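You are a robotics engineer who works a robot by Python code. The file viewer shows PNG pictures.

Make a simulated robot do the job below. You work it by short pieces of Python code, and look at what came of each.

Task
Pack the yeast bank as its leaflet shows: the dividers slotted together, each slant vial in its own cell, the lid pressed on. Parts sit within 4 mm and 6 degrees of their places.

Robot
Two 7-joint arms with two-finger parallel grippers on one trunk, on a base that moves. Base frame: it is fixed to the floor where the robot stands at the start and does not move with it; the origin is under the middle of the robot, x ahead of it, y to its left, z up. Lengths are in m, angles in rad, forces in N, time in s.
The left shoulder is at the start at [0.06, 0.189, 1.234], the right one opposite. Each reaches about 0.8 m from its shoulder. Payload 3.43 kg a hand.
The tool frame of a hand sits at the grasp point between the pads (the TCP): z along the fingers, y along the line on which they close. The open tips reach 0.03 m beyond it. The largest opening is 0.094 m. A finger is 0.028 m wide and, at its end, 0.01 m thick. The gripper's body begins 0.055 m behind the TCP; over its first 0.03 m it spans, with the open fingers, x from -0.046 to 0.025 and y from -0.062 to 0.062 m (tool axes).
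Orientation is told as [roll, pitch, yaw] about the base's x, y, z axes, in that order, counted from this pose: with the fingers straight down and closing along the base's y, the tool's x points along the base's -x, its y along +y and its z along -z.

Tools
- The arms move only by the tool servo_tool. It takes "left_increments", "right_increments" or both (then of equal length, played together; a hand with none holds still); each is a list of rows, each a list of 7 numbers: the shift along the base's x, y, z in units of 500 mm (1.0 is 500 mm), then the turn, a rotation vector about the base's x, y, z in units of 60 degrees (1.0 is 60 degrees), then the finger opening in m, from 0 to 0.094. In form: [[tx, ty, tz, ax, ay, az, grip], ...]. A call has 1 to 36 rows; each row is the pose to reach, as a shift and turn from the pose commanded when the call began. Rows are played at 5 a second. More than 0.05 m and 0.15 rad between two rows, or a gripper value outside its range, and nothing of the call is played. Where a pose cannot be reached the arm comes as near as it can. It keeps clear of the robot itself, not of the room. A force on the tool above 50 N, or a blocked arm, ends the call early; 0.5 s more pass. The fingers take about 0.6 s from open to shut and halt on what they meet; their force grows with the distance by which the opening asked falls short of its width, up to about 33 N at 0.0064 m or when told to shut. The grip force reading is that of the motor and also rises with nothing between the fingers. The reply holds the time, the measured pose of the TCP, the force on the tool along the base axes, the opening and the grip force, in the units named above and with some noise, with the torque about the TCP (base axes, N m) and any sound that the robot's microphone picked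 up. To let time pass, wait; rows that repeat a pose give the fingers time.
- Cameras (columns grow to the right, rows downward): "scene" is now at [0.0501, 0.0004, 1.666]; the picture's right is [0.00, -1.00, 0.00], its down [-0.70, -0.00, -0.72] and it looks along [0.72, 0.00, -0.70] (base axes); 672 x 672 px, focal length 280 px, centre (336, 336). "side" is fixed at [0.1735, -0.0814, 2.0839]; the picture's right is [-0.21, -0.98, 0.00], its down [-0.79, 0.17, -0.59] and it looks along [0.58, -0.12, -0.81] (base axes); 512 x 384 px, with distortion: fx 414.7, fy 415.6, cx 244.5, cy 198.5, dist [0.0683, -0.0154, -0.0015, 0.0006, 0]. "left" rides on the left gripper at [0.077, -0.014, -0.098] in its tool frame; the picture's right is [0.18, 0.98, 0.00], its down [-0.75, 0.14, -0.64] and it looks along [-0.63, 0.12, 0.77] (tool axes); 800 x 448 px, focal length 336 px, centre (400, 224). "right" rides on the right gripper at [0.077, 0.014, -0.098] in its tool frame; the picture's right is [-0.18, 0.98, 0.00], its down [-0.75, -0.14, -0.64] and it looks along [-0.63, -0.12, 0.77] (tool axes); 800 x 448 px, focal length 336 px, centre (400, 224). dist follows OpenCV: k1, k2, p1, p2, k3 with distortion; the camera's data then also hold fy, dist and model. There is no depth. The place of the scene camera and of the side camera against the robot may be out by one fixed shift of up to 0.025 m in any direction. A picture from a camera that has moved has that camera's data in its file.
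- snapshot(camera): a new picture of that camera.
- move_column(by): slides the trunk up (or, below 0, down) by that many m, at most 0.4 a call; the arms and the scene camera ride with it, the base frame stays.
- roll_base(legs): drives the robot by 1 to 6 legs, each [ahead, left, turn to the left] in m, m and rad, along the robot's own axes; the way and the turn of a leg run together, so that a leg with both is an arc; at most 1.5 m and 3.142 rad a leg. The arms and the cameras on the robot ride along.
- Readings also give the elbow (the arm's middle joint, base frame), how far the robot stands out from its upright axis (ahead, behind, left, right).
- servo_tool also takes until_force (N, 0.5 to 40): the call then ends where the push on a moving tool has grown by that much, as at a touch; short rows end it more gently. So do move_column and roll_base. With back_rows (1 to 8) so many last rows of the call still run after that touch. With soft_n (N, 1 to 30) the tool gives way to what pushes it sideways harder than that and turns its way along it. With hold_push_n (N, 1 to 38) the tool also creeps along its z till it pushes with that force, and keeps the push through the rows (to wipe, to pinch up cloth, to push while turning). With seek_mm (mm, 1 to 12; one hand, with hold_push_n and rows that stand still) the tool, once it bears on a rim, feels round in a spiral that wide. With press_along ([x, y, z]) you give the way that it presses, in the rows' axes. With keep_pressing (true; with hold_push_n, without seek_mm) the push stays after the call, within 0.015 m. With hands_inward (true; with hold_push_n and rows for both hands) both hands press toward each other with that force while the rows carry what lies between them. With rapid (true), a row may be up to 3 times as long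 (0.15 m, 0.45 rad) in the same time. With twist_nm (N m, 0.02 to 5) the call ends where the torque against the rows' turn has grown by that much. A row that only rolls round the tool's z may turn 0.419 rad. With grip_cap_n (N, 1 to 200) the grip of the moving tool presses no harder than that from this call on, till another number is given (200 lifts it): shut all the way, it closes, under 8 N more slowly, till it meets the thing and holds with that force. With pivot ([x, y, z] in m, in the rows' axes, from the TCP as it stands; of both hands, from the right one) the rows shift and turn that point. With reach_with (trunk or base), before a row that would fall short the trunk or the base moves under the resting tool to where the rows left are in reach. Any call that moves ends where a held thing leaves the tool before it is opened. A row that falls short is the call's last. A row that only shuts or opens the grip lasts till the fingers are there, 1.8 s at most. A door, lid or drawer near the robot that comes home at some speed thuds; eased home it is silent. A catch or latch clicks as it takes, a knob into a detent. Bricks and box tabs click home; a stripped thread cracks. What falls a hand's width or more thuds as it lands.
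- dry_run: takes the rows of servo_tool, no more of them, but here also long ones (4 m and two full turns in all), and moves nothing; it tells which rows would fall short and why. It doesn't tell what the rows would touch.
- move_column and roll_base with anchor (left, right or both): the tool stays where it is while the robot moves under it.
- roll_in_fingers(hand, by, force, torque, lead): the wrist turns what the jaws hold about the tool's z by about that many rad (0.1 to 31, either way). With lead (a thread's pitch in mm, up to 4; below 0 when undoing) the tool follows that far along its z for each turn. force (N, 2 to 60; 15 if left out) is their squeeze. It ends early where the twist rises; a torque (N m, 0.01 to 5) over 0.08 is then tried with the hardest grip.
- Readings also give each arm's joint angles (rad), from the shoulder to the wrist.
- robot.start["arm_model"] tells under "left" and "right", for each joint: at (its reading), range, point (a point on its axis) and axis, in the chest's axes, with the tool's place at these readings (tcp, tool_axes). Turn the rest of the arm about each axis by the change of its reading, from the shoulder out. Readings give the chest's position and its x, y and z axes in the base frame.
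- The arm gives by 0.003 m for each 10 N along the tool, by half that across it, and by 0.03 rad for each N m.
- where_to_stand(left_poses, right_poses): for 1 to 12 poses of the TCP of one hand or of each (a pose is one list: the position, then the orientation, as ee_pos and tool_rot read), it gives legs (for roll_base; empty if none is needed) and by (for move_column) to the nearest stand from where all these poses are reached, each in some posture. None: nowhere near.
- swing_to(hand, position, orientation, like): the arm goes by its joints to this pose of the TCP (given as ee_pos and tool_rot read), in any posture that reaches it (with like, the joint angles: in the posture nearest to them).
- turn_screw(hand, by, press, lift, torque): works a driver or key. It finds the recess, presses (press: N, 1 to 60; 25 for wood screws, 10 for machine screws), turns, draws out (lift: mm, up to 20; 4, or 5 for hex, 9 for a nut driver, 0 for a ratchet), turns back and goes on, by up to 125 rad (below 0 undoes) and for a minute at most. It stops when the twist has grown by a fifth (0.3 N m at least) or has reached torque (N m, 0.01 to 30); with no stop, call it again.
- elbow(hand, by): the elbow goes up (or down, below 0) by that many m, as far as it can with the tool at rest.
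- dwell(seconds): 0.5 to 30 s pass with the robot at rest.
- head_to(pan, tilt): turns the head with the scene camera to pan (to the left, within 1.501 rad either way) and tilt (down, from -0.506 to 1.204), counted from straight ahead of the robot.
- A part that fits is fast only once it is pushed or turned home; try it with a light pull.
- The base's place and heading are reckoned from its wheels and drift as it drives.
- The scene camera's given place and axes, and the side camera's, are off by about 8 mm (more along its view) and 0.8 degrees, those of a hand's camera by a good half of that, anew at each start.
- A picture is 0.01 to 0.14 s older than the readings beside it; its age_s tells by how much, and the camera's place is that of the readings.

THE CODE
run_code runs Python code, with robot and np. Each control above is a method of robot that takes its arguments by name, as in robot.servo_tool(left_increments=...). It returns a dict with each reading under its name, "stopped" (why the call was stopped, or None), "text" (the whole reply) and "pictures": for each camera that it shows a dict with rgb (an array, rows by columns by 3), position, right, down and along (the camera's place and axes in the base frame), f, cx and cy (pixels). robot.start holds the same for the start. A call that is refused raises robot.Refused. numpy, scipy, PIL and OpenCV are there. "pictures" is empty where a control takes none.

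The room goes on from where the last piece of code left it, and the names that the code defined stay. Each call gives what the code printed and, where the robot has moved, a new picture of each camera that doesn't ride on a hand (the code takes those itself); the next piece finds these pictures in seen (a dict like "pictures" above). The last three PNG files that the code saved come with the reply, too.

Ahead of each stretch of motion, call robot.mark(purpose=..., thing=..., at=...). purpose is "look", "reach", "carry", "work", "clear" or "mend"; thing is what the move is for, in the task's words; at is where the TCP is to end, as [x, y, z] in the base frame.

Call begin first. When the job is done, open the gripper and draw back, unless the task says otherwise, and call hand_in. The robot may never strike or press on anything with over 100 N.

Request:
begin()

```text
The code runs in /workdir/runs/start0.
time_s: 0.0
left_ee_pos: [0.4102, 0.1953, 1.004]
left_tool_rot: [-0.001, 0.002, 0.001]
left_contact_force: [-0.6, 0.0, -0.9]
left_torque: [-0.01, 0.03, -0.05]
left_gripper_width: 0.0943
left_finger_force: 0.1
left_joint angles: [0.021, 0.447, 0.461, 1.848, 0.0, 0.386, -0.021]
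left_elbow: [0.273, 0.1915, 1.4473]
right_ee_pos: [0.3652, -0.1968, 1.0615]
right_tool_rot: [0.0, 0.001, 0.0]
right_contact_force: [-0.2, -0.6, -0.3]
right_torque: [0.01, 0.0, -0.01]
right_gripper_width: 0.0941
right_finger_force: 0.1
right_joint angles: [0.024, 0.237, 0.377, 2.094, 0.0, 0.433, -0.024]
right_elbow: [0.2169, -0.1912, 1.4997]
trunk travel left (down, up): [-0.806, 0.184]
robot x, y, heading: [0.0009, -0.0036, 0.001]
stands out: [0.457, 0.23, 0.258, 0.258]
chest position: [0.002, -0.0004, 1.2339]
chest axes: [[1.0, 0.0, -0.0015], [0.0, 1.0, 0.0], [0.0015, 0.0, 1.0]]
head pan, tilt: [0.003, 0.768]
at 0 s; pictures: scene, side
```

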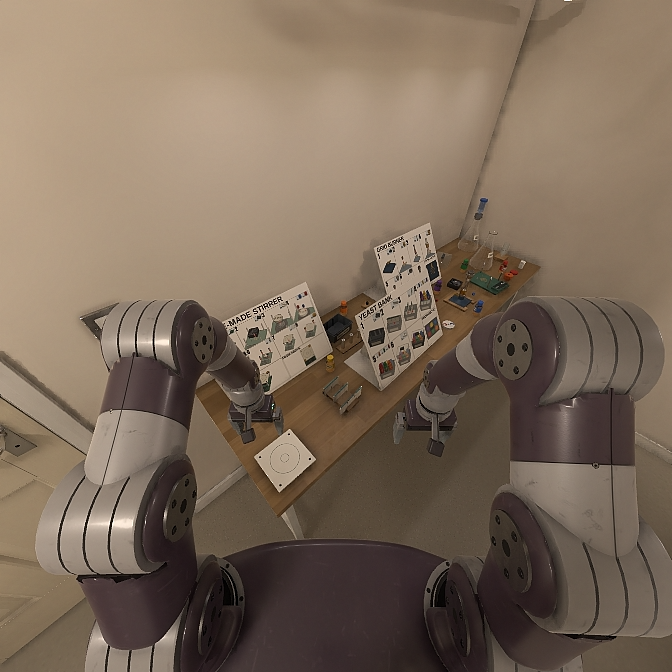

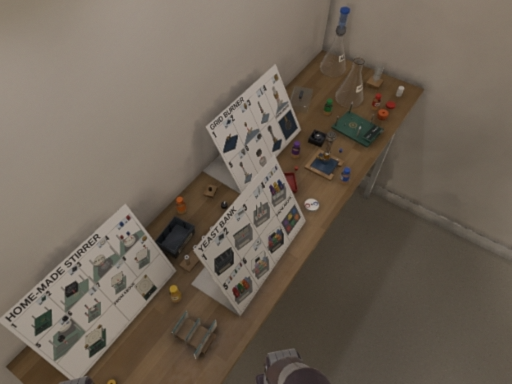

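```python
from PIL import Image
import cv2, os
print(robot.start.keys())
for k,p in robot.start['pictures'].items():
    print(k, {a:b for a,b in p.items() if a!='rgb'})
def crop(p, box, s, name):
    im=Image.fromarray(p['rgb'] if isinstance(p,dict) else p).crop(box)
    im=im.resize((int(im.width*s),int(im.height*s)),Image.LANCZOS); im.save(name)
P=robot.start['pictures']
crop(P['scene'],(300,180,560,440),4,'a.png')
crop(P['side'],(130,130,370,370),4,'b.png')
crop(P['side'],(250,0,450,220),4.5,'c.png')
print(robot.start['arm_model'])
print([m for m in dir(robot) if not m.startswith('_')])
```

```text
dict_keys(['stopped', 'text', 'time_s', 'left_ee_pos', 'left_tool_rot', 'left_contact_force', 'left_torque', 'left_gripper_width', 'left_finger_force', 'left_joint angles', 'left_elbow', 'right_ee_pos', 'right_tool_rot', 'right_contact_force', 'right_torque', 'right_gripper_width', 'right_finger_force', 'right_joint angles', 'right_elbow', 'trunk travel left (down, up)', 'robot x, y, heading', 'stands out', 'chest position', 'chest axes', 'head pan, tilt', 'pictures', 'arm_model'])
scene {'position': array([5.010e-02, 4.000e-04, 1.666e+00]), 'right': array([ 0.0035, -1.    ,  0.    ]), 'down': array([-0.6963, -0.0024, -0.7178]), 'along': array([ 0.7177,  0.0025, -0.6963]), 'f': 280.1, 'cx': 336.0, 'cy': 336.0, 'age_s': 0.098}
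right {'position': array([ 0.2868, -0.1807,  1.16  ]), 'right': array([ 0.1841,  0.9829, -0.0013]), 'down': array([ 0.7549, -0.1406,  0.6407]), 'along': array([ 0.6295, -0.1189, -0.7678]), 'f': 335.6, 'cx': 400.0, 'cy': 224.0, 'age_s': 0.101}
left {'position': array([0.3342, 0.1814, 1.1029]), 'right': array([-1.839e-01,  9.829e-01, -4.000e-04]), 'down': array([0.7552, 0.1416, 0.64  ]), 'along': array([ 0.6292,  0.1173, -0.7684]), 'f': 335.6, 'cx': 400.0, 'cy': 224.0, 'age_s': 0.102}
side {'position': array([ 0.1735, -0.0814,  2.0839]), 'right': array([-0.2099, -0.9777,  0.    ]), 'down': array([-0.7872,  0.169 , -0.593 ]), 'along': array([ 0.5798, -0.1245, -0.8052]), 'f': 414.7, 'cx': 244.5, 'cy': 198.5, 'fy': 415.6, 'dist': array([ 0.0683, -0.0154, -0.0015,  0.0006,  0.    ]), 'model': 'radial', 'age_s': 0.093}
{'left': {'at': [0.02077, 0.44715, 0.45989, 1.84848, 0.00017, 0.38572, -0.02094], 'range': [[-2.25147, 2.25147], [-0.31416, 2.70526], [-0.45379, 1.65806], [0.03491, 2.56563], [-2.86234, 2.86234], [-2.00713, 0.95993], [-3.00197, 3.00197]], 'point': [[0.0583, 0.1888, -0.0995], [0.0581, 0.1888, 0.0005], [0.1265, 0.1903, 0.1437], [0.2728, 0.1933, 0.2145], [0.3376, 0.1946, 0.1474], [0.4071, 0.1961, -0.0228], [0.4073, 0.1961, -0.0928]], 'axis': [[-0.0015, 0.0, 1.0], [-0.0207, 0.9998, 0.0], [-0.0207, 0.9998, 0.0], [-0.0207, 0.9998, 0.0], [-0.3779, -0.0078, 0.9258], [-0.0209, 0.9998, -0.0001], [-0.0019, 0.0, 1.0]], 'slides': [False, False, False, False, False, False, False], 'tcp': [0.4075, 0.1961, -0.2278], 'tool_axes': [[-1.0, 0.0, -0.0019], [0.0, 1.0, 0.0], [0.0019, 0.0, -1.0]]}, 'right': {'at': [0.02496, 0.23771, 0.37647, 2.0937, 0.00017, 0.43319, -0.02513], 'range': [[-2.25147, 2.25147], [-0.31416, 2.70526], [-0.45379, 1.65806], [0.03491, 2.56563], [-2.86234, 2.86234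], [-2.00713, 0.95993], [-3.00197, 3.00197]], 'point': [[0.0583, -0.1888, -0.0995], [0.0581, -0.1888, 0.0005], [0.0953, -0.1898, 0.1548], [0.2149, -0.1928, 0.2648], [0.2828, -0.1944, 0.2009], [0.3604, -0.1964, 0.0341], [0.3605, -0.1964, -0.0359]], 'axis': [[0.0015, 0.0, -1.0], [0.0249, 0.9997, 0.0], [0.0249, 0.9997, 0.0], [0.0249, 0.9997, 0.0], [0.4215, -0.0105, -0.9068], [0.025, 0.9997, 0.0001], [0.002, 0.0, -1.0]], 'slides': [False, False, False, False, False, False, False], 'tcp': [0.3608, -0.1964, -0.1709], 'tool_axes': [[-1.0, 0.0, -0.002], [0.0, 1.0, 0.0], [0.002, 0.0, -1.0]]}}
['Refused', 'start']
at 0 s; pictures: a.png, b.png, c.png
```

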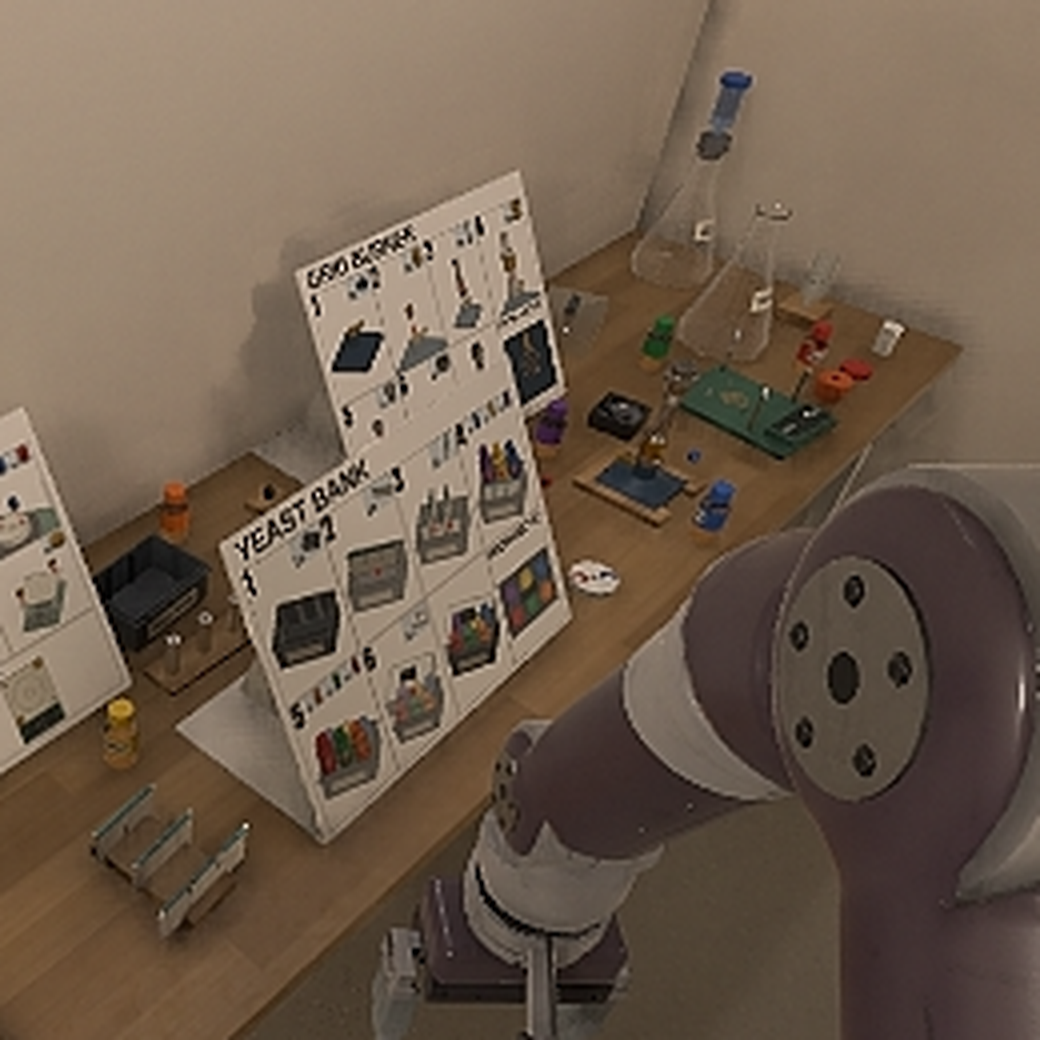

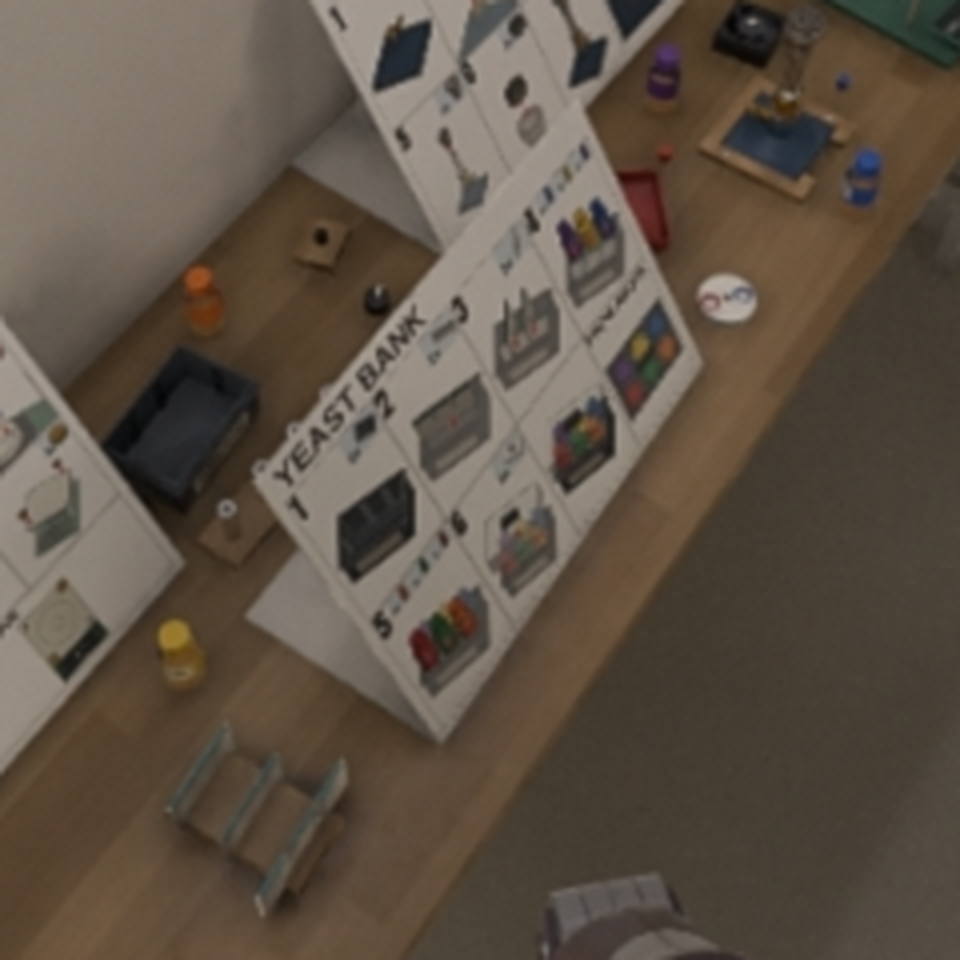

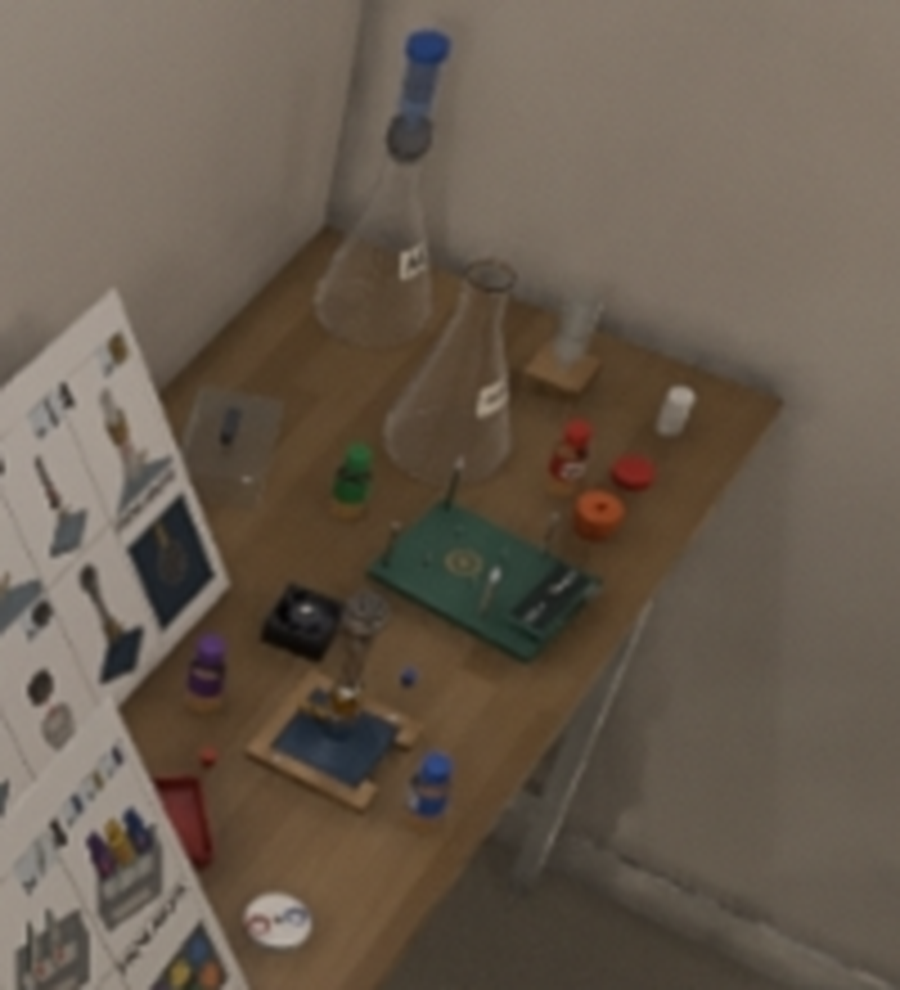

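```python
r=robot.snapshot(camera='left'); print(r.keys()); L=r['pictures']['left']
r=robot.snapshot(camera='right'); R=r['pictures']['right']
crop(L,(0,0,800,448),2,'a.png');crop(R,(0,0,800,448),2,'b.png')
crop(P['scene'],(180,270,440,530),4,'c.png')
print(r['text'])
```

```text
dict_keys(['stopped', 'text', 'taken', 'pictures'])
taken
at 0 s; pictures: a.png, b.png, c.png
```

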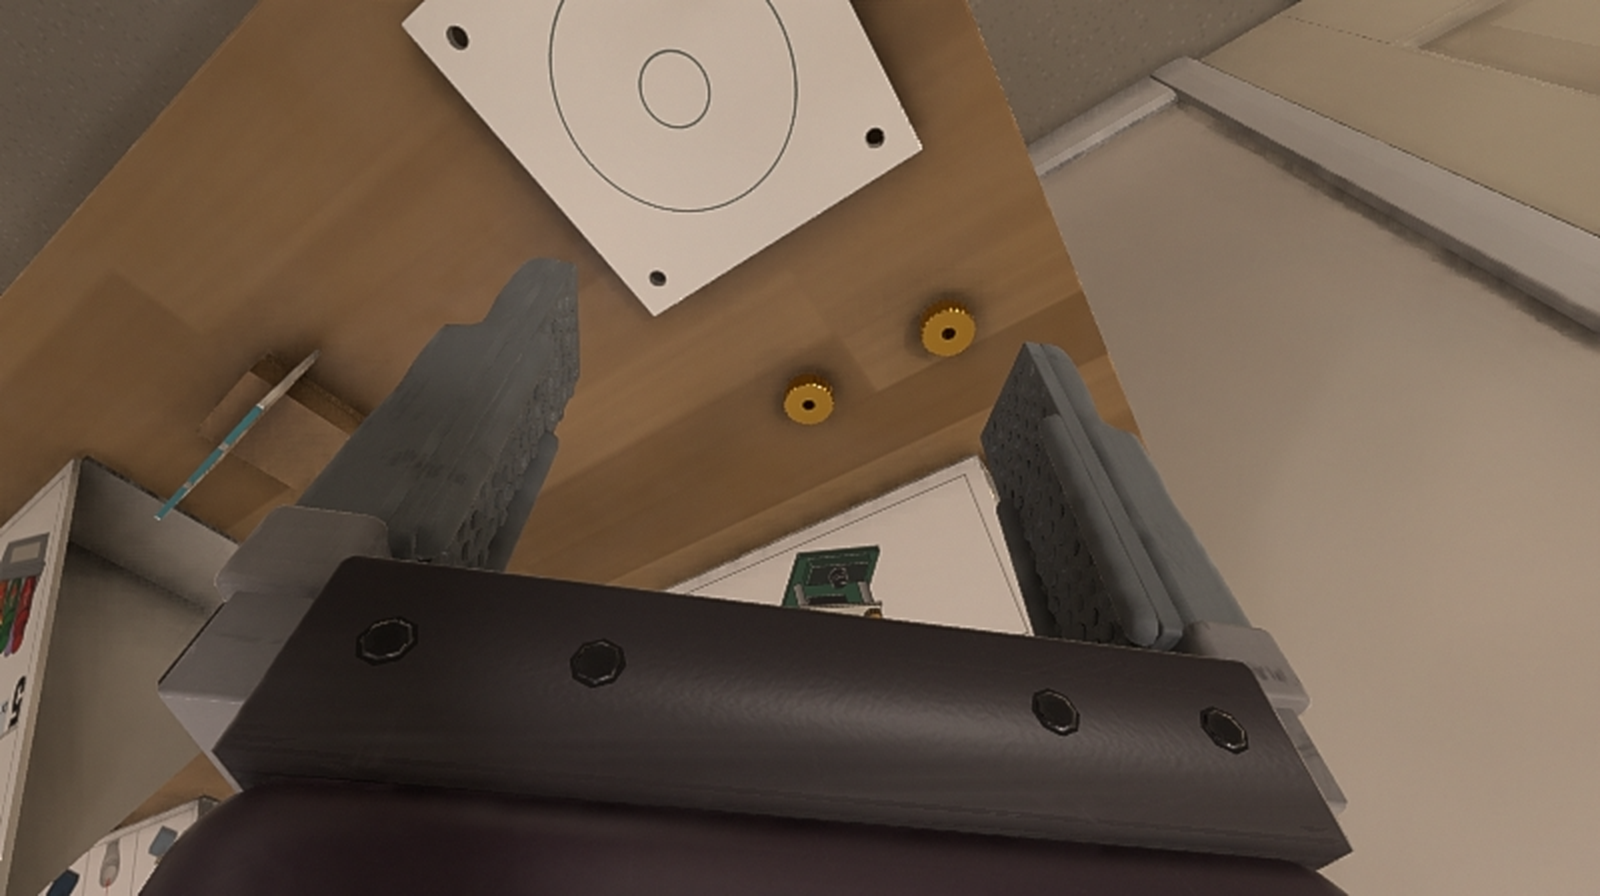

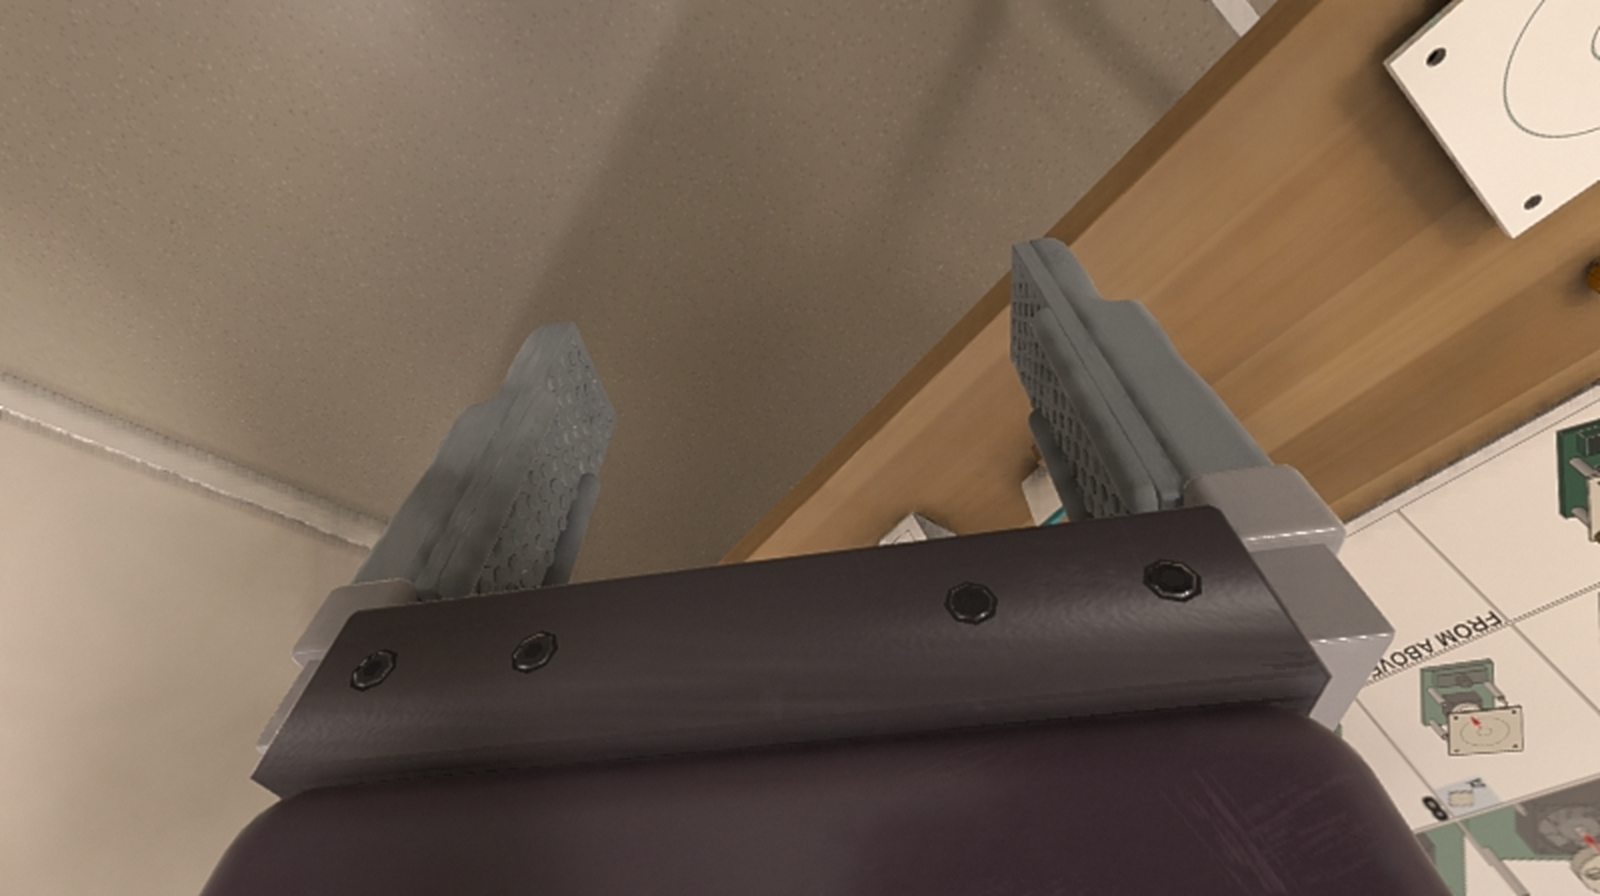

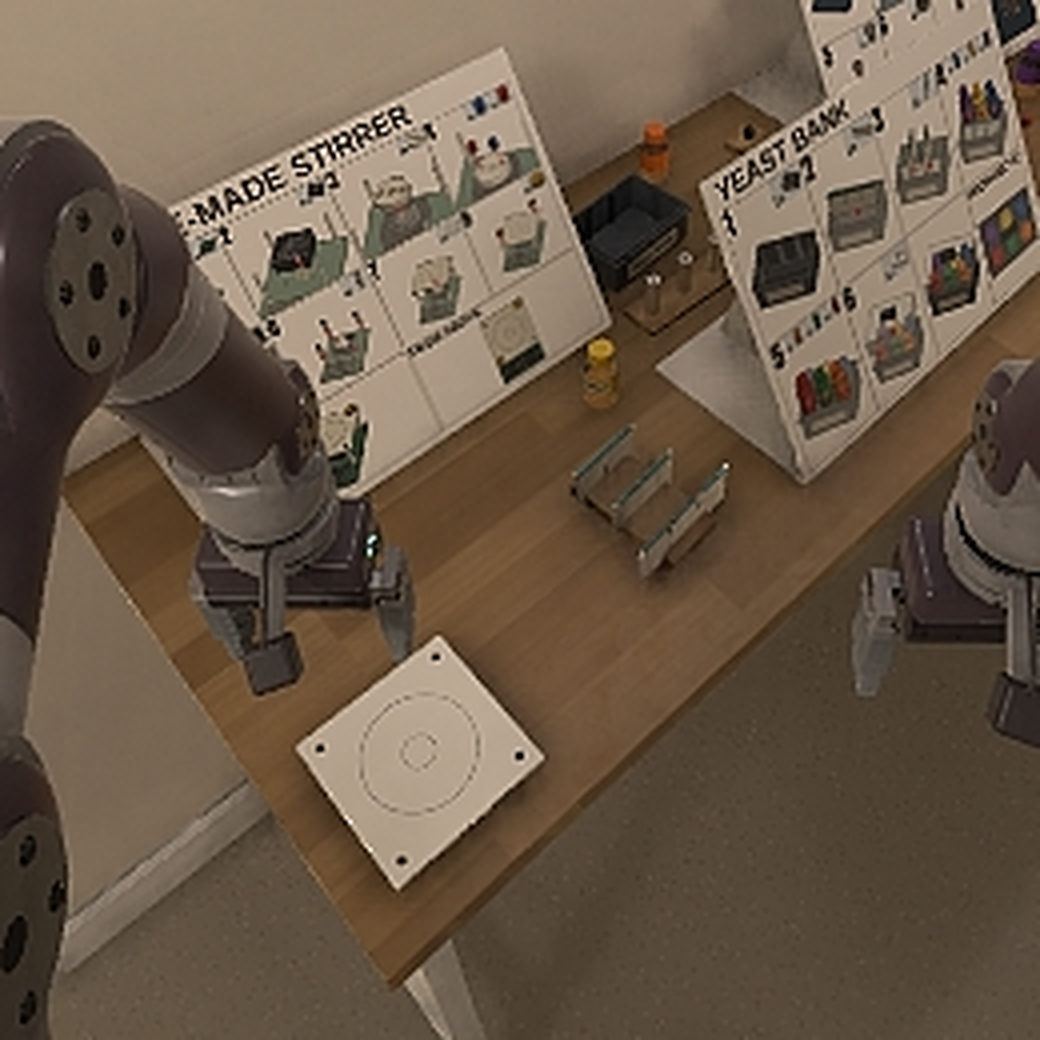

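```python
def ray(c,u,v):
    if 'dist' in c and c.get('dist') is not None:
        K=np.array([[c['f'],0,c['cx']],[0,c.get('fy',c['f']),c['cy']],[0,0,1.]])
        x,y=cv2.undistortPoints(np.array([[[u,v]]],float),K,np.array(c['dist']))[0,0]
    else:
        x=(u-c['cx'])/c['f']; y=(v-c['cy'])/c['f']
    d=np.array(c['along'])+x*np.array(c['right'])+y*np.array(c['down'])
    return np.array(c['position']),d/np.linalg.norm(d)
def proj(c,p):
    q=np.atleast_2d(np.array(p,float))-c['position']
    x=q@c['right']/(q@c['along']); y=q@c['down']/(q@c['along'])
    if 'dist' in c:
        k1,k2,p1,p2,k3=c['dist']; r2=x*x+y*y; s=1+k1*r2+k2*r2**2+k3*r2**3
        x,y=x*s+2*p1*x*y+p2*(r2+2*x*x), y*s+p1*(r2+2*y*y)+2*p2*x*y
    o=np.stack([c['cx']+c['f']*x,c['cy']+c.get('fy',c['f'])*y],1)
    return o[0] if np.ndim(p)==1 else o
def onz(c,u,v,z):
    o,d=ray(c,u,v); return o+d*(z-o[2])/d[2]
def tri(*obs):
    A=np.zeros((3,3));b=np.zeros(3);rs=[]
    for c,u,v in obs:
        o,d=ray(c,u,v); M=np.eye(3)-np.outer(d,d);A+=M;b+=M@o;rs.append((o,M))
    p=np.linalg.solve(A,b)
    return p,[round(float(np.linalg.norm(M@(p-o))),4) for o,M in rs]
def snap(cam,n=1):
    ps=[robot.snapshot(camera=cam)['pictures'][cam] for i in range(n)]
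    p=dict(ps[-1])
    if n>1:
        p['rgb']=np.clip(np.mean([q['rgb'].astype(float) for q in ps],0)+.5,0,255).astype(np.uint8)
        for k in ['position','right','down','along']: p[k]=np.mean([q[k] for q in ps],0)
    return p
np.set_printoptions(precision=4,suppress=True)
S0=P['scene'];D0=P['side'];L0=L;R0=R
sa=lambda x,y:(S0,300+x/4,180+y/4)
sc=lambda x,y:(S0,180+x/4,270+y/4)
db=lambda x,y:(D0,130+x/4,130+y/4)
dc=lambda x,y:(D0,250+x/4.5,y/4.5)
l=lambda x,y:(L0,x/2,y/2)
r_=lambda x,y:(R0,x/2,y/2)
print('plate far',tri(sc(440,635),l(654,316),r_(1513,237)),tri(l(654,316),r_(1513,237)))
print('plate right',tri(sc(546,757),l(402,22),r_(1388,64)),tri(l(402,22),r_(1388,64)))
print('leaf bl',tri(sa(325,843),db(441,742),l(80,457),r_(912,514)),tri(l(80,457),r_(912,514)),tri(sa(325,843),db(441,742)))
for n,a,b in [('leaf br',sa(573,615),db(704,362)),('leaf tl',sa(220,543),db(253,482)),('leaf tr',sa(505,370),db(575,98)),
 ('tab fr',sa(962,347),dc(783,401)),('tab br',sa(637,230),dc(328,228)),('burner tl',sa(296,270),(D0,207,126)),('burner tr',sa(518,171),dc(114,288)),('burner br',sa(567,397),dc(230,582)),
 ('stir tr',sc(503,47),(D0,126,205)),('stir br',sc(611,325),db(184,564)),
 ('yellow',sa(121,708),db(174,632)),('orange',sa(174,490),db(198,277)),('blue',sa(722,487),db(868,160)),('purple',sa(556,405),db(667,55)),('green',sa(665,320),dc(360,452)),('red',sa(823,328),dc(578,430))]:
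    print(n,tri(a,b))
```

```text
plate far (array([0.4856, 0.146 , 0.8351]), [0.0032, 0.0043, 0.0019]) (array([0.4865, 0.1445, 0.8358]), [0.0028, 0.0028])
plate right (array([0.3905, 0.0565, 0.8341]), [0.0033, 0.0034, 0.001]) (array([0.3914, 0.055 , 0.8349]), [0.0018, 0.0018])
leaf bl (array([ 0.6428, -0.1653,  0.8191]), [0.0048, 0.0035, 0.0027, 0.0007]) (array([ 0.6433, -0.1655,  0.82  ]), [0.0017, 0.0017]) (array([ 0.6523, -0.1675,  0.7989]), [0.0028, 0.0028])
leaf br (array([ 0.9485, -0.4752,  0.8082]), [0.0036, 0.0036])
leaf tl (array([ 0.7573, -0.0606,  1.0726]), [0.001, 0.001])
leaf tr (array([ 1.093 , -0.3801,  1.031 ]), [0.0008, 0.0008])
tab fr (array([ 1.5567, -1.2362,  0.7879]), [0.0072, 0.0072])
tab br (array([ 1.948 , -0.8682,  0.7905]), [0.0082, 0.0082])
burner tl (array([ 1.2352, -0.1716,  1.0719]), [0.0047, 0.0047])
burner tr (array([ 1.5293, -0.4928,  1.0646]), [0.0046, 0.0046])
burner br (array([ 1.4331, -0.6054,  0.7792]), [0.0032, 0.0032])
stir tr (array([0.9483, 0.1145, 1.0781]), [0.0029, 0.0029])
stir br (array([0.8474, 0.0142, 0.8027]), [0.0026, 0.0026])
yellow (array([0.7551, 0.0227, 0.8707]), [0.002, 0.002])
orange (array([ 1.0959, -0.0344,  0.8682]), [0.0035, 0.0035])
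blue (array([ 1.0988, -0.6742,  0.871 ]), [0.005, 0.005])
purple (array([ 1.2722, -0.5266,  0.8698]), [0.0052, 0.0052])
green (array([ 1.4921, -0.74  ,  0.868 ]), [0.0064, 0.0064])
red (array([ 1.4824, -0.9616,  0.8615]), [0.0054, 0.0054])
at 0 s; pictures: none, as the robot has not moved
```

```python
S0=snap('scene',8);D0=snap('side',8)
ZT=0.82
c0=onz(*sc(391,985),ZT); c1=onz(*sa(962,347),ZT); c2=onz(*sa(637,230),ZT); c3=onz(*sc(57,480),ZT)
print(c0,c1,c2,c3, onz(*dc(783,401),ZT),onz(*dc(328,228),ZT))
U=(c1-c0)/np.linalg.norm(c1-c0);V=np.array([-U[1],U[0],0]);print(U,np.degrees(np.arctan2(V[1],V[0])),np.linalg.norm(c1-c0))
O=c0.copy();O[2]=0
def T2B(u,v,z): return O+u*U+v*V+np.array([0,0,z])
def B2T(p): q=np.array(p)-O; return np.array([q@U,q@V,q[2]])
def plane(c,o,a,b,w,h):
    xx,yy=np.meshgrid(np.arange(w),np.arange(h))
    pts=o+xx.reshape(-1,1)*a+yy.reshape(-1,1)*b
    uv=proj(c,pts).astype(np.float32).reshape(h,w,2)-0.5
    return cv2.remap(c['rgb'],uv[...,0],uv[...,1],cv2.INTER_CUBIC)
ims=[]
for c in (S0,D0):
    im=plane(c,T2B(-.1,.7,ZT),U/900,-V/900,1900,720).copy()
    for k in range(0,20): cv2.putText(im,'%.1f'%(k/10),(int((k/10+.1)*900),715),0,.5,(255,255,0)); cv2.line(im,(int((k/10+.1)*900),680),(int((k/10+.1)*900),700),(255,255,0))
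    for k in range(0,7): cv2.putText(im,'-%.1f'%(k/10),(0,int((.7-k/10)*900)+4),0,.5,(255,255,0))
    ims.append(im)
Image.fromarray(np.vstack(ims)).save('a.png')
def rect(c,pts,w,h):
    H=cv2.getPerspectiveTransform(np.float32(pts)-.5,np.float32([[0,0],[w,0],[w,h],[0,h]]))
    return cv2.warpPerspective(c['rgb'],H,(w,h),flags=cv2.INTER_CUBIC)
Image.fromarray(rect(S0,[sa(220,543)[1:],sa(505,370)[1:],sa(573,615)[1:],sa(325,843)[1:]],1320,840)).save('b.png')
Image.fromarray(rect(D0,[db(253,482)[1:],db(575,98)[1:],db(704,362)[1:],db(441,742)[1:]],1320,840)).save('c.png')
print(B2T([0,0,0]))
```

```text
[0.2465 0.153  0.82  ] [ 1.5052 -1.185   0.82  ] [ 1.8876 -0.8319  0.82  ] [0.6397 0.5154 0.82  ] [ 1.5187 -1.2136  0.82  ] [ 1.904  -0.8574  0.82  ]
[ 0.6852 -0.7284  0.    ] 43.25068783948531 1.8370394160867618
[-0.0575 -0.2844  0.    ]
at 0 s; pictures: a.png, b.png, c.png
```

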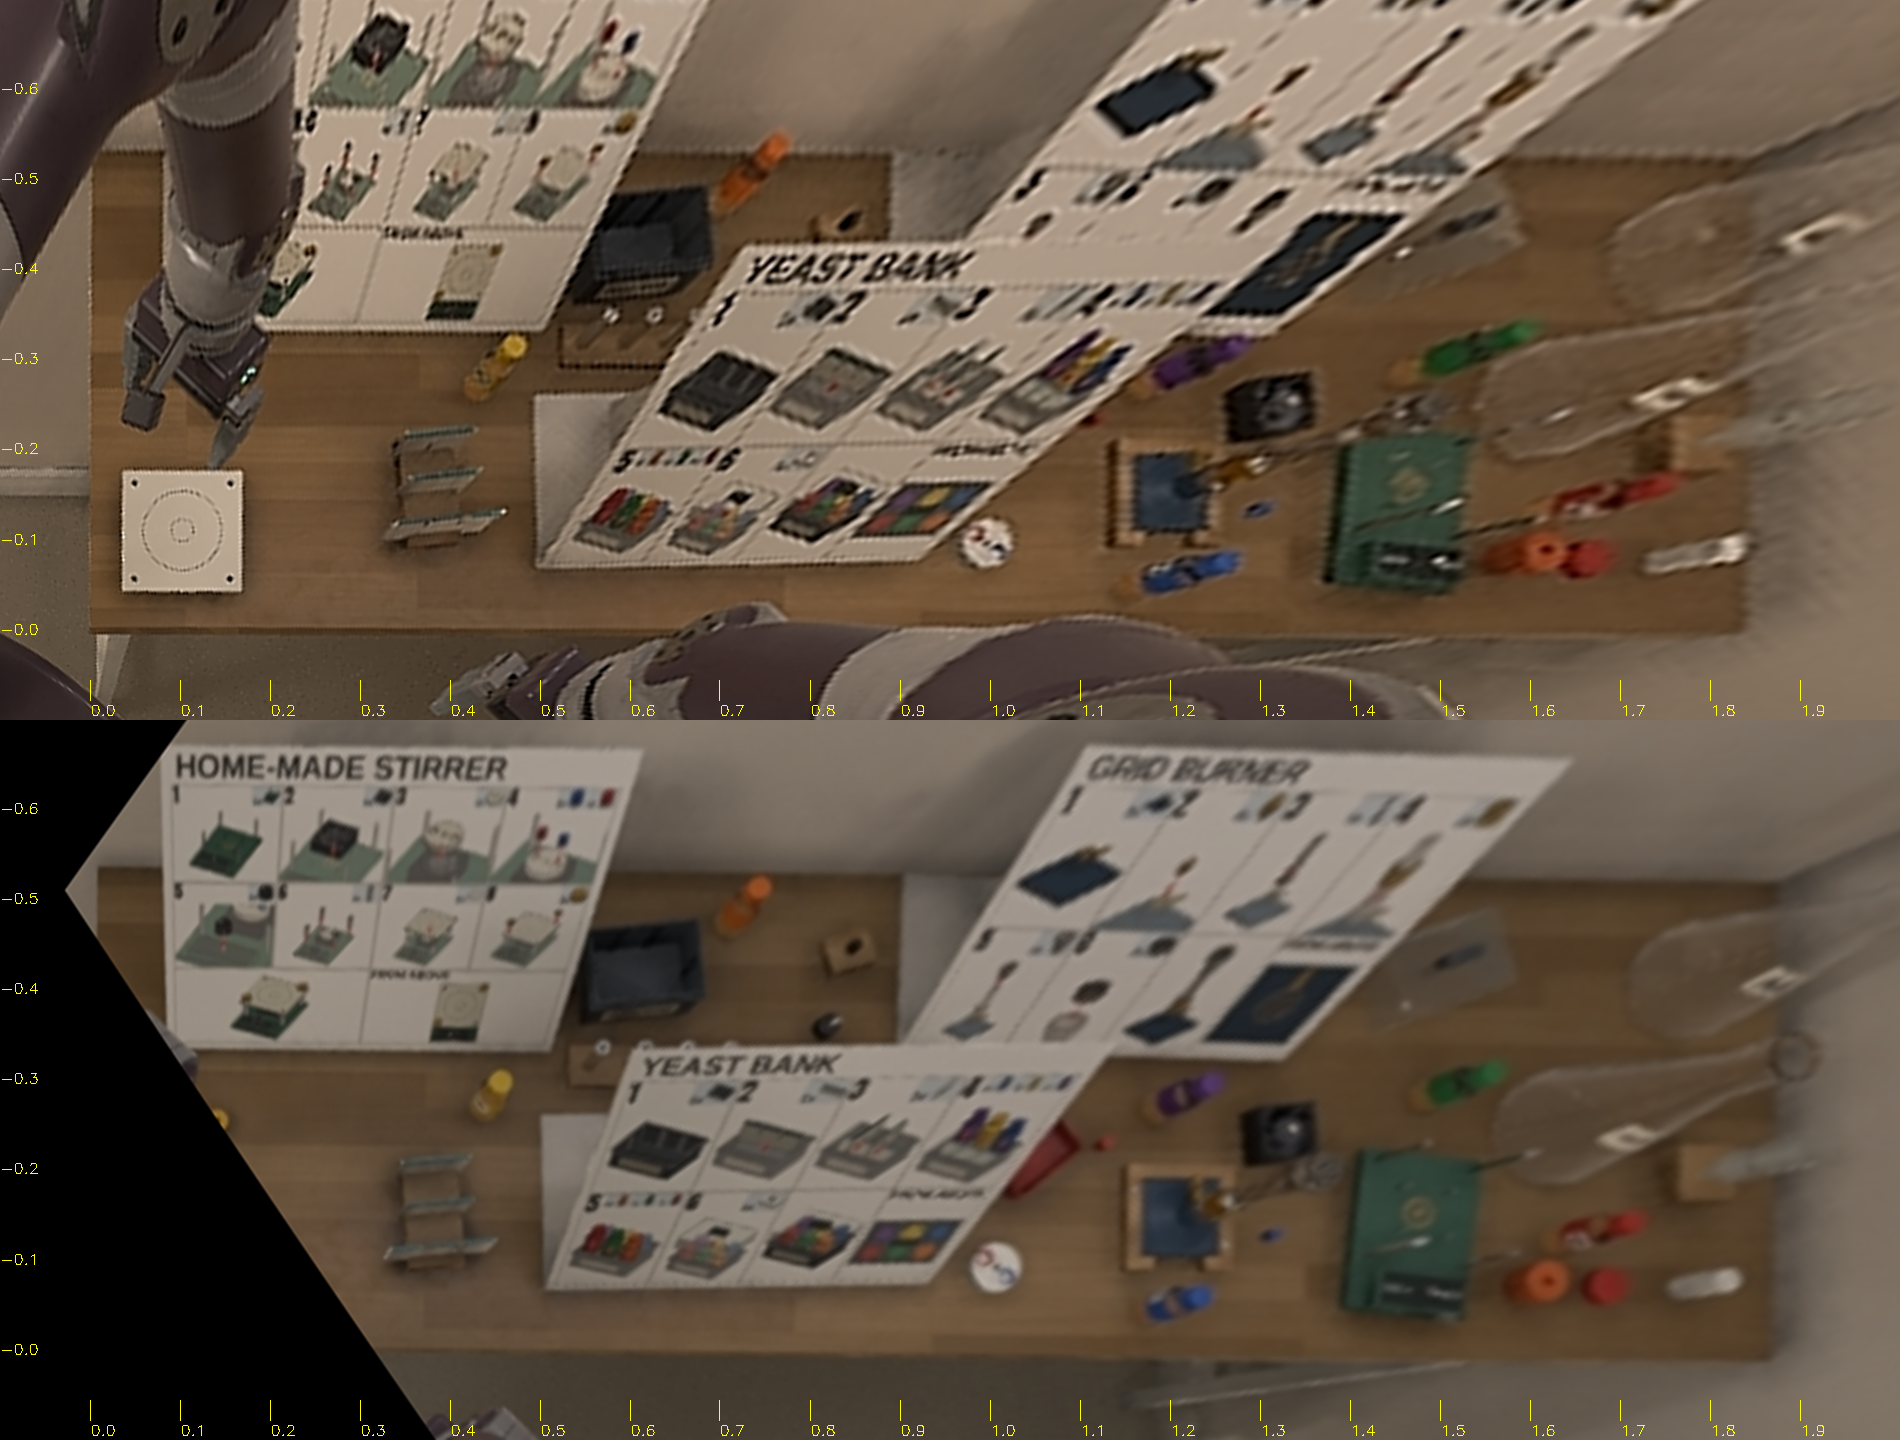

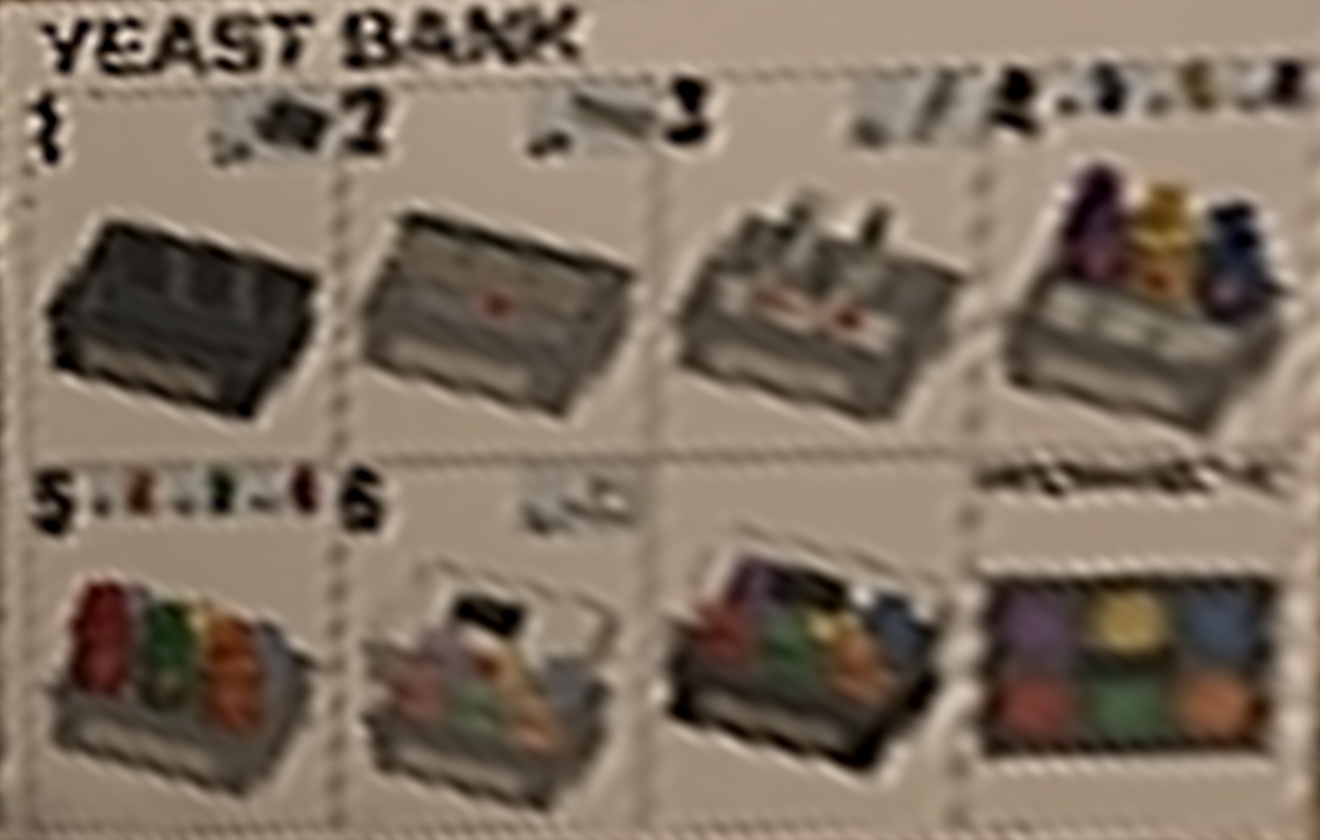

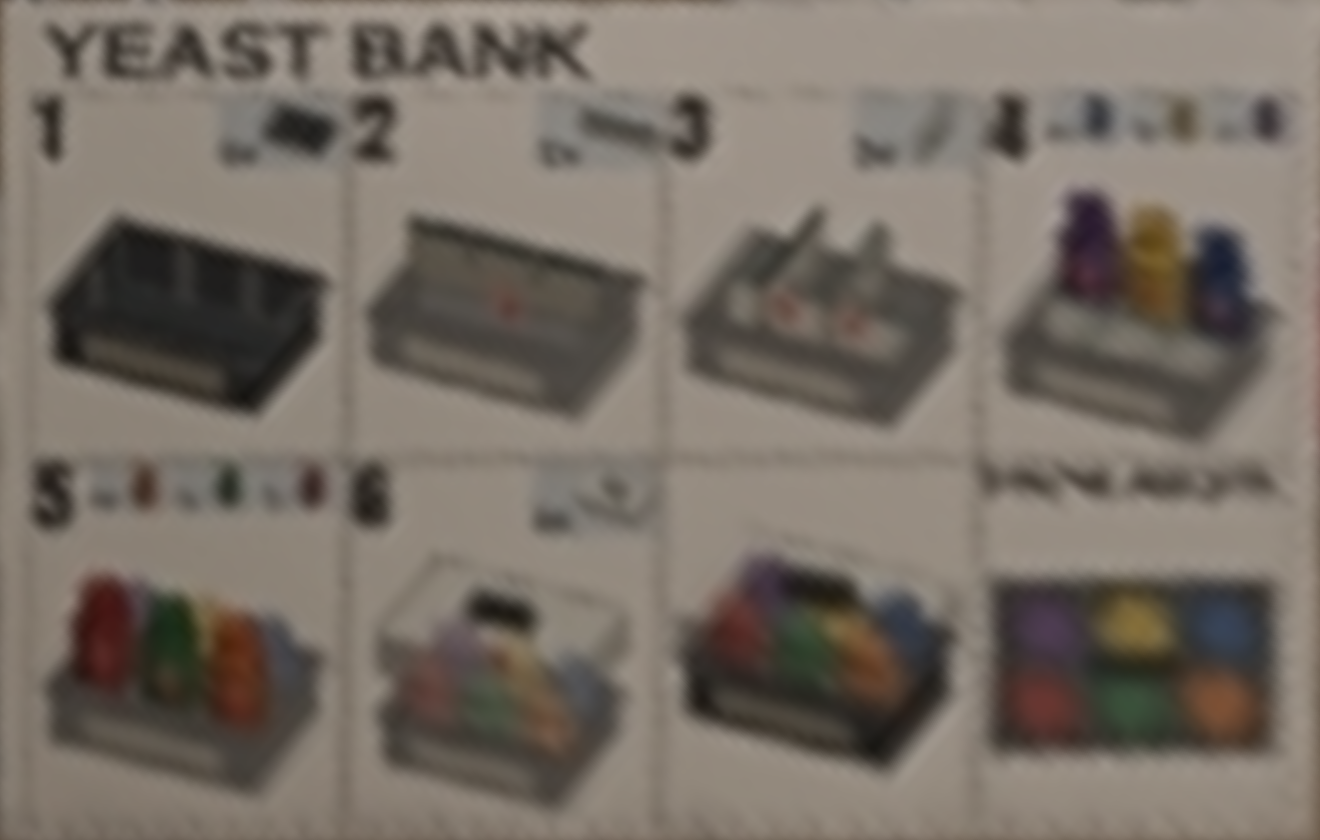

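```python
from scipy.spatial.transform import Rotation as Rot, Slerp
from scipy.optimize import least_squares
from scipy.ndimage import gaussian_filter1d
rad=np.radians;deg=np.degrees
RD=np.diag([-1.,1,-1])
def rpy2R(r): return Rot.from_euler('xyz',r).as_matrix()@RD
def R2rpy(M): return Rot.from_matrix(M@RD.T).as_euler('xyz')
def Ry(yaw,pitch=0,roll=0): return rpy2R(rad([roll,pitch,yaw]))
ST=dict(robot.start); CMD={}
def meas(h): return np.array(ST[h+'_ee_pos']),rpy2R(ST[h+'_tool_rot'])
def sync(*hs):
    for h in hs or ('left','right'): CMD[h]=meas(h)
sync()
def upd(r):
    ST.update({k:v for k,v in r.items() if k!='pictures'}); return r
def show(h,r=None):
    print(h,'pos',np.array(ST[h+'_ee_pos']),'T',B2T(ST[h+'_ee_pos']),'rpy',deg(ST[h+'_tool_rot']).round(2),'F',ST[h+'_contact_force'],'Tq',ST[h+'_torque'],'w',ST[h+'_gripper_width'],'gf',ST[h+'_finger_force'],'stop',ST['stopped'],'t',ST['time_s'])
GR={'left':0.094,'right':0.094}
def path(h,wps,v=0.04,w=0.13,n=None,blend=0.6):
    # wps: (pos,R,grip); None keeps the last. rounded corners, eased ends
    p0,R0_=CMD[h]; ps=[p0];Rs=[R0_];gs=[GR[h]]
    for p,M,g in wps:
        ps.append(ps[-1] if p is None else np.array(p,float));Rs.append(Rs[-1] if M is None else M);gs.append(gs[-1] if g is None else g)
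    rv=[Rot.from_matrix(M@R0_.T).as_rotvec() for M in Rs]
    X=np.hstack([np.array(ps)-p0,np.array(rv),np.array(gs)[:,None]])
    d=np.diff(X,axis=0); seg=np.maximum(np.maximum(np.linalg.norm(d[:,:3],axis=1)/v,np.linalg.norm(d[:,3:6],axis=1)/w),1e-3)
    s=np.r_[0,np.cumsum(seg)]; S=s[-1]; ss=np.linspace(0,S,1001)
    Y=np.stack([np.interp(ss,s,X[:,k]) for k in range(7)],1)
    if len(wps)>1 and blend>0:
        E=np.vstack([2*Y[0]-Y[:0:-1],Y,2*Y[-1]-Y[-2::-1]]); Y=gaussian_filter1d(E,min(blend/S*1000,150),axis=0)[1000:2001]
    N=n or int(np.ceil(S))+2
    sp=np.ones(N)
    if N>=5: sp[[0,-1]]=.33;sp[[1,-2]]=.7
    elif N>=3: sp[[0,-1]]=.5
    t=np.cumsum(sp)/sp.sum()*S
    Z=np.stack([np.interp(t,ss,Y[:,k]) for k in range(7)],1); Z[-1]=X[-1]
    Z[:,6]=np.clip(Z[:,6],0,.094)
    return Z
def torows(Z): return [[*map(float,z[:3]/.5),*map(float,z[3:6]/rad(60)),float(z[6])] for z in Z]
def play(Zs,dry=False,**kw):
    a={h+'_increments':torows(Z) for h,Z in Zs.items()}
    if dry:
        r=robot.dry_run(**a); print('dry',{h:len(Z) for h,Z in Zs.items()},r['text']); return r
    r=upd(robot.servo_tool(**a,**kw))
    for h,Z in Zs.items():
        if r['stopped']: sync(h)
        else: CMD[h]=(CMD[h][0]+Z[-1,:3],Rot.from_rotvec(Z[-1,3:6]).as_matrix()@CMD[h][1])
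        GR[h]=Z[-1,6]; show(h)
    for ln in r['text'].split('\n'):
        if 'sound' in ln or 'heard' in ln or 'short' in ln: print(ln)
    return r
def go(h,wps,v=0.04,w=0.13,n=None,blend=0.6,dry=False,**kw): return play({h:path(h,wps,v,w,n,blend)},dry,**kw)
def go2(wl,wr,v=0.04,w=0.13,dry=False,**kw):
    n=max(len(path('left',wl,v,w)),len(path('right',wr,v,w)))
    return play({'left':path('left',wl,v,w,n),'right':path('right',wr,v,w,n)},dry,**kw)
def Rz(a): return Rot.from_euler('z',a).as_matrix()
def leg(a,b):
    th=b[2]-a[2]; d=Rz(-a[2])[:2,:2]@(np.array(b[:2])-a[:2])
    if abs(th)>1e-6:
        d=np.linalg.solve(np.array([[np.sin(th),-(1-np.cos(th))],[1-np.cos(th),np.sin(th)]])/th,d)
    return [float(d[0]),float(d[1]),float(th)]
def base(): return np.array(ST['robot x, y, heading'],float)
def before(p,M,st):
    # pose now that becomes (p,M) once the base stands at st
    b=base(); Q=Rz(b[2]-st[2]); return Q@(np.array(p)-[st[0],st[1],0])+[b[0],b[1],0],Q@M
HN=deg(np.arctan2(V[1],V[0]))
def stand(u,v,dh): p=T2B(u,v,0); return np.array([p[0],p[1],rad(HN+dh)])
stA=stand(0.66,-0.21,-25);print(stA)
pl,Ml=before(T2B(0.375,0.13,1.14),Ry(HN+90),stA); pr,Mr=before(T2B(0.80,0.08,1.19),Ry(HN+16),stA)
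print(pl,deg(R2rpy(Ml)),pr,deg(R2rpy(Mr)))
go2([(pl,Ml,0.03)],[(pr,Mr,None)],dry=True)
print('leg',onz(*r_(1235,10),0.0),onz(*sc(440,1000),0.5),onz(*sc(440,1000),0.3))
print(robot.where_to_stand(left_poses=[[*T2B(0.6,0.43,0.88),0,0,rad(HN+90)],[*T2B(0.37,0.1,0.88),0,0,rad(HN+90)]])['text'])
for i in range(3): q=snap('left'); print(q['position'],q['along'],q['age_s'])
```

```text
[ 0.5458 -0.4716  0.3185]
[0.1882 0.3986 1.14  ] [  0.       0.     115.0573] [ 0.3229 -0.0076  1.19  ] [ 0.      0.     41.0573]
dry {'left': 18, 'right': 18} every row is in reach
leg [0.5372 0.4154 0.    ] [0.3094 0.1653 0.5   ] [0.3539 0.1936 0.3   ]
legs: [[0.525, -0.375, 0.0]]
by: 0.0
[0.3342 0.1814 1.1029] [ 0.6292  0.1173 -0.7684] 0.102
[0.3342 0.1814 1.1029] [ 0.6292  0.1173 -0.7684] 0.102
[0.3342 0.1814 1.1029] [ 0.6292  0.1173 -0.7684] 0.102
at 0 s; pictures: scene, side
```

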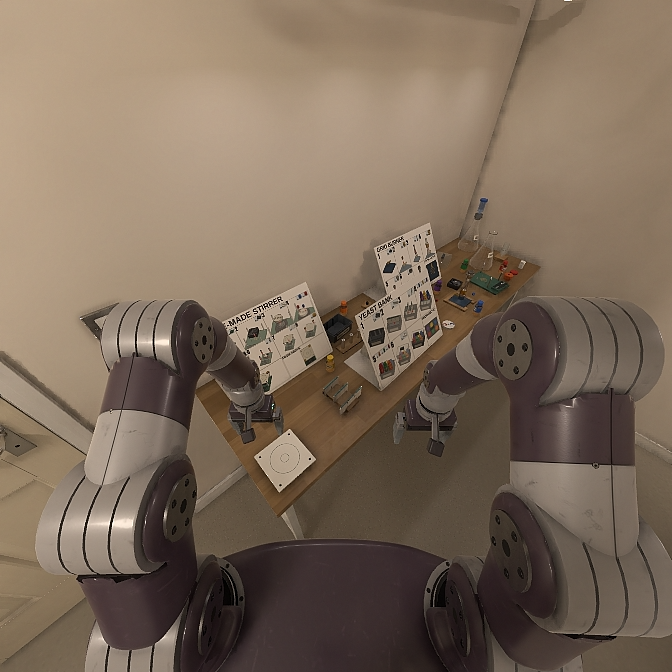

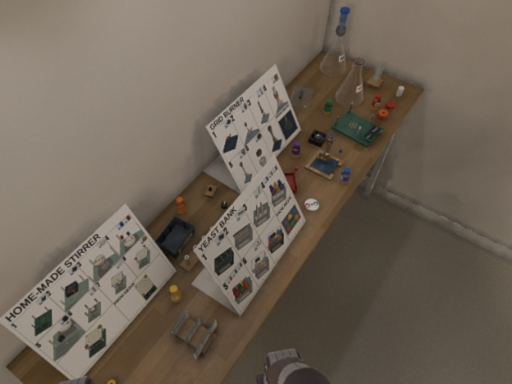

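```python
pr,Mr=before(T2B(0.84,0.08,1.18),Ry(HN+24),stA)
robot.mark(purpose='reach',thing='long divider',at=list(map(float,T2B(0.375,0.13,1.14))))
r=go2([(pl,Ml,None)],[(pr,Mr,None)])
L1=snap('left',3);R1=snap('right',3)
if not r['stopped']:
    mid=np.array([0.08,-0.22,0.03])
    r=upd(robot.roll_base(legs=[leg(base(),mid),leg(mid,stA)])); sync(); print(r['text'])
    L2=snap('left',3);R2=snap('right',3)
    crop(L2,(0,0,800,448),2,'a.png');crop(R2['rgb'][::-1,::-1],(0,0,800,448),2,'b.png')
```

```text
left pos [0.1867 0.4015 1.1401] T [-0.222   0.1267  1.1401] rpy [  0.    -0.17 114.76] F [0.7, -0.1, 0.2] Tq [0.01, -0.01, -0.06] w 0.0943 gf 0.0 stop None t 4.8
right pos [ 0.338  -0.0434  1.1809] T [ 0.2057 -0.0679  1.1809] rpy [-0.06 -0.23 48.93] F [-0.4, -0.3, -0.2] Tq [0.03, 0.02, 0.0] w 0.0941 gf 0.0 stop None t 4.8
time_s: 9.3
left_ee_pos: [0.6044, -0.0243, 1.1396]
left_tool_rot: [0.001, -0.001, 2.309]
left_contact_force: [0.5, 0.1, 0.2]
left_torque: [-0.01, -0.02, 0.0]
left_gripper_width: 0.0943
left_finger_force: 0.1
left_joint angles: [1.025, -0.108, 0.335, 2.253, -0.005, 0.661, 0.984]
left_elbow: [0.5639, -0.215, 1.5373]
right_ee_pos: [0.8798, -0.4022, 1.1818]
right_tool_rot: [-0.002, -0.004, 1.158]
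right_contact_force: [0.5, 0.2, -0.8]
right_torque: [-0.03, -0.02, 0.03]
right_gripper_width: 0.0941
right_finger_force: 0.1
right_joint angles: [-0.482, 0.068, 0.19, 2.028, 0.0, 0.853, -0.37]
right_elbow: [0.7187, -0.5638, 1.5369]
trunk travel left (down, up): [-0.806, 0.184]
robot x, y, heading: [0.5448, -0.4645, 0.308]
stands out: [0.393, 0.263, 0.455, 0.275]
chest position: [0.5449, -0.4615, 1.2341]
chest axes: [[0.954, 0.2997, 0.0009], [-0.2997, 0.954, -0.0017], [-0.0013, 0.0013, 1.0]]
head pan, tilt: [0.003, 0.768]
at 9 s; pictures: scene, side, a.png, b.png
```

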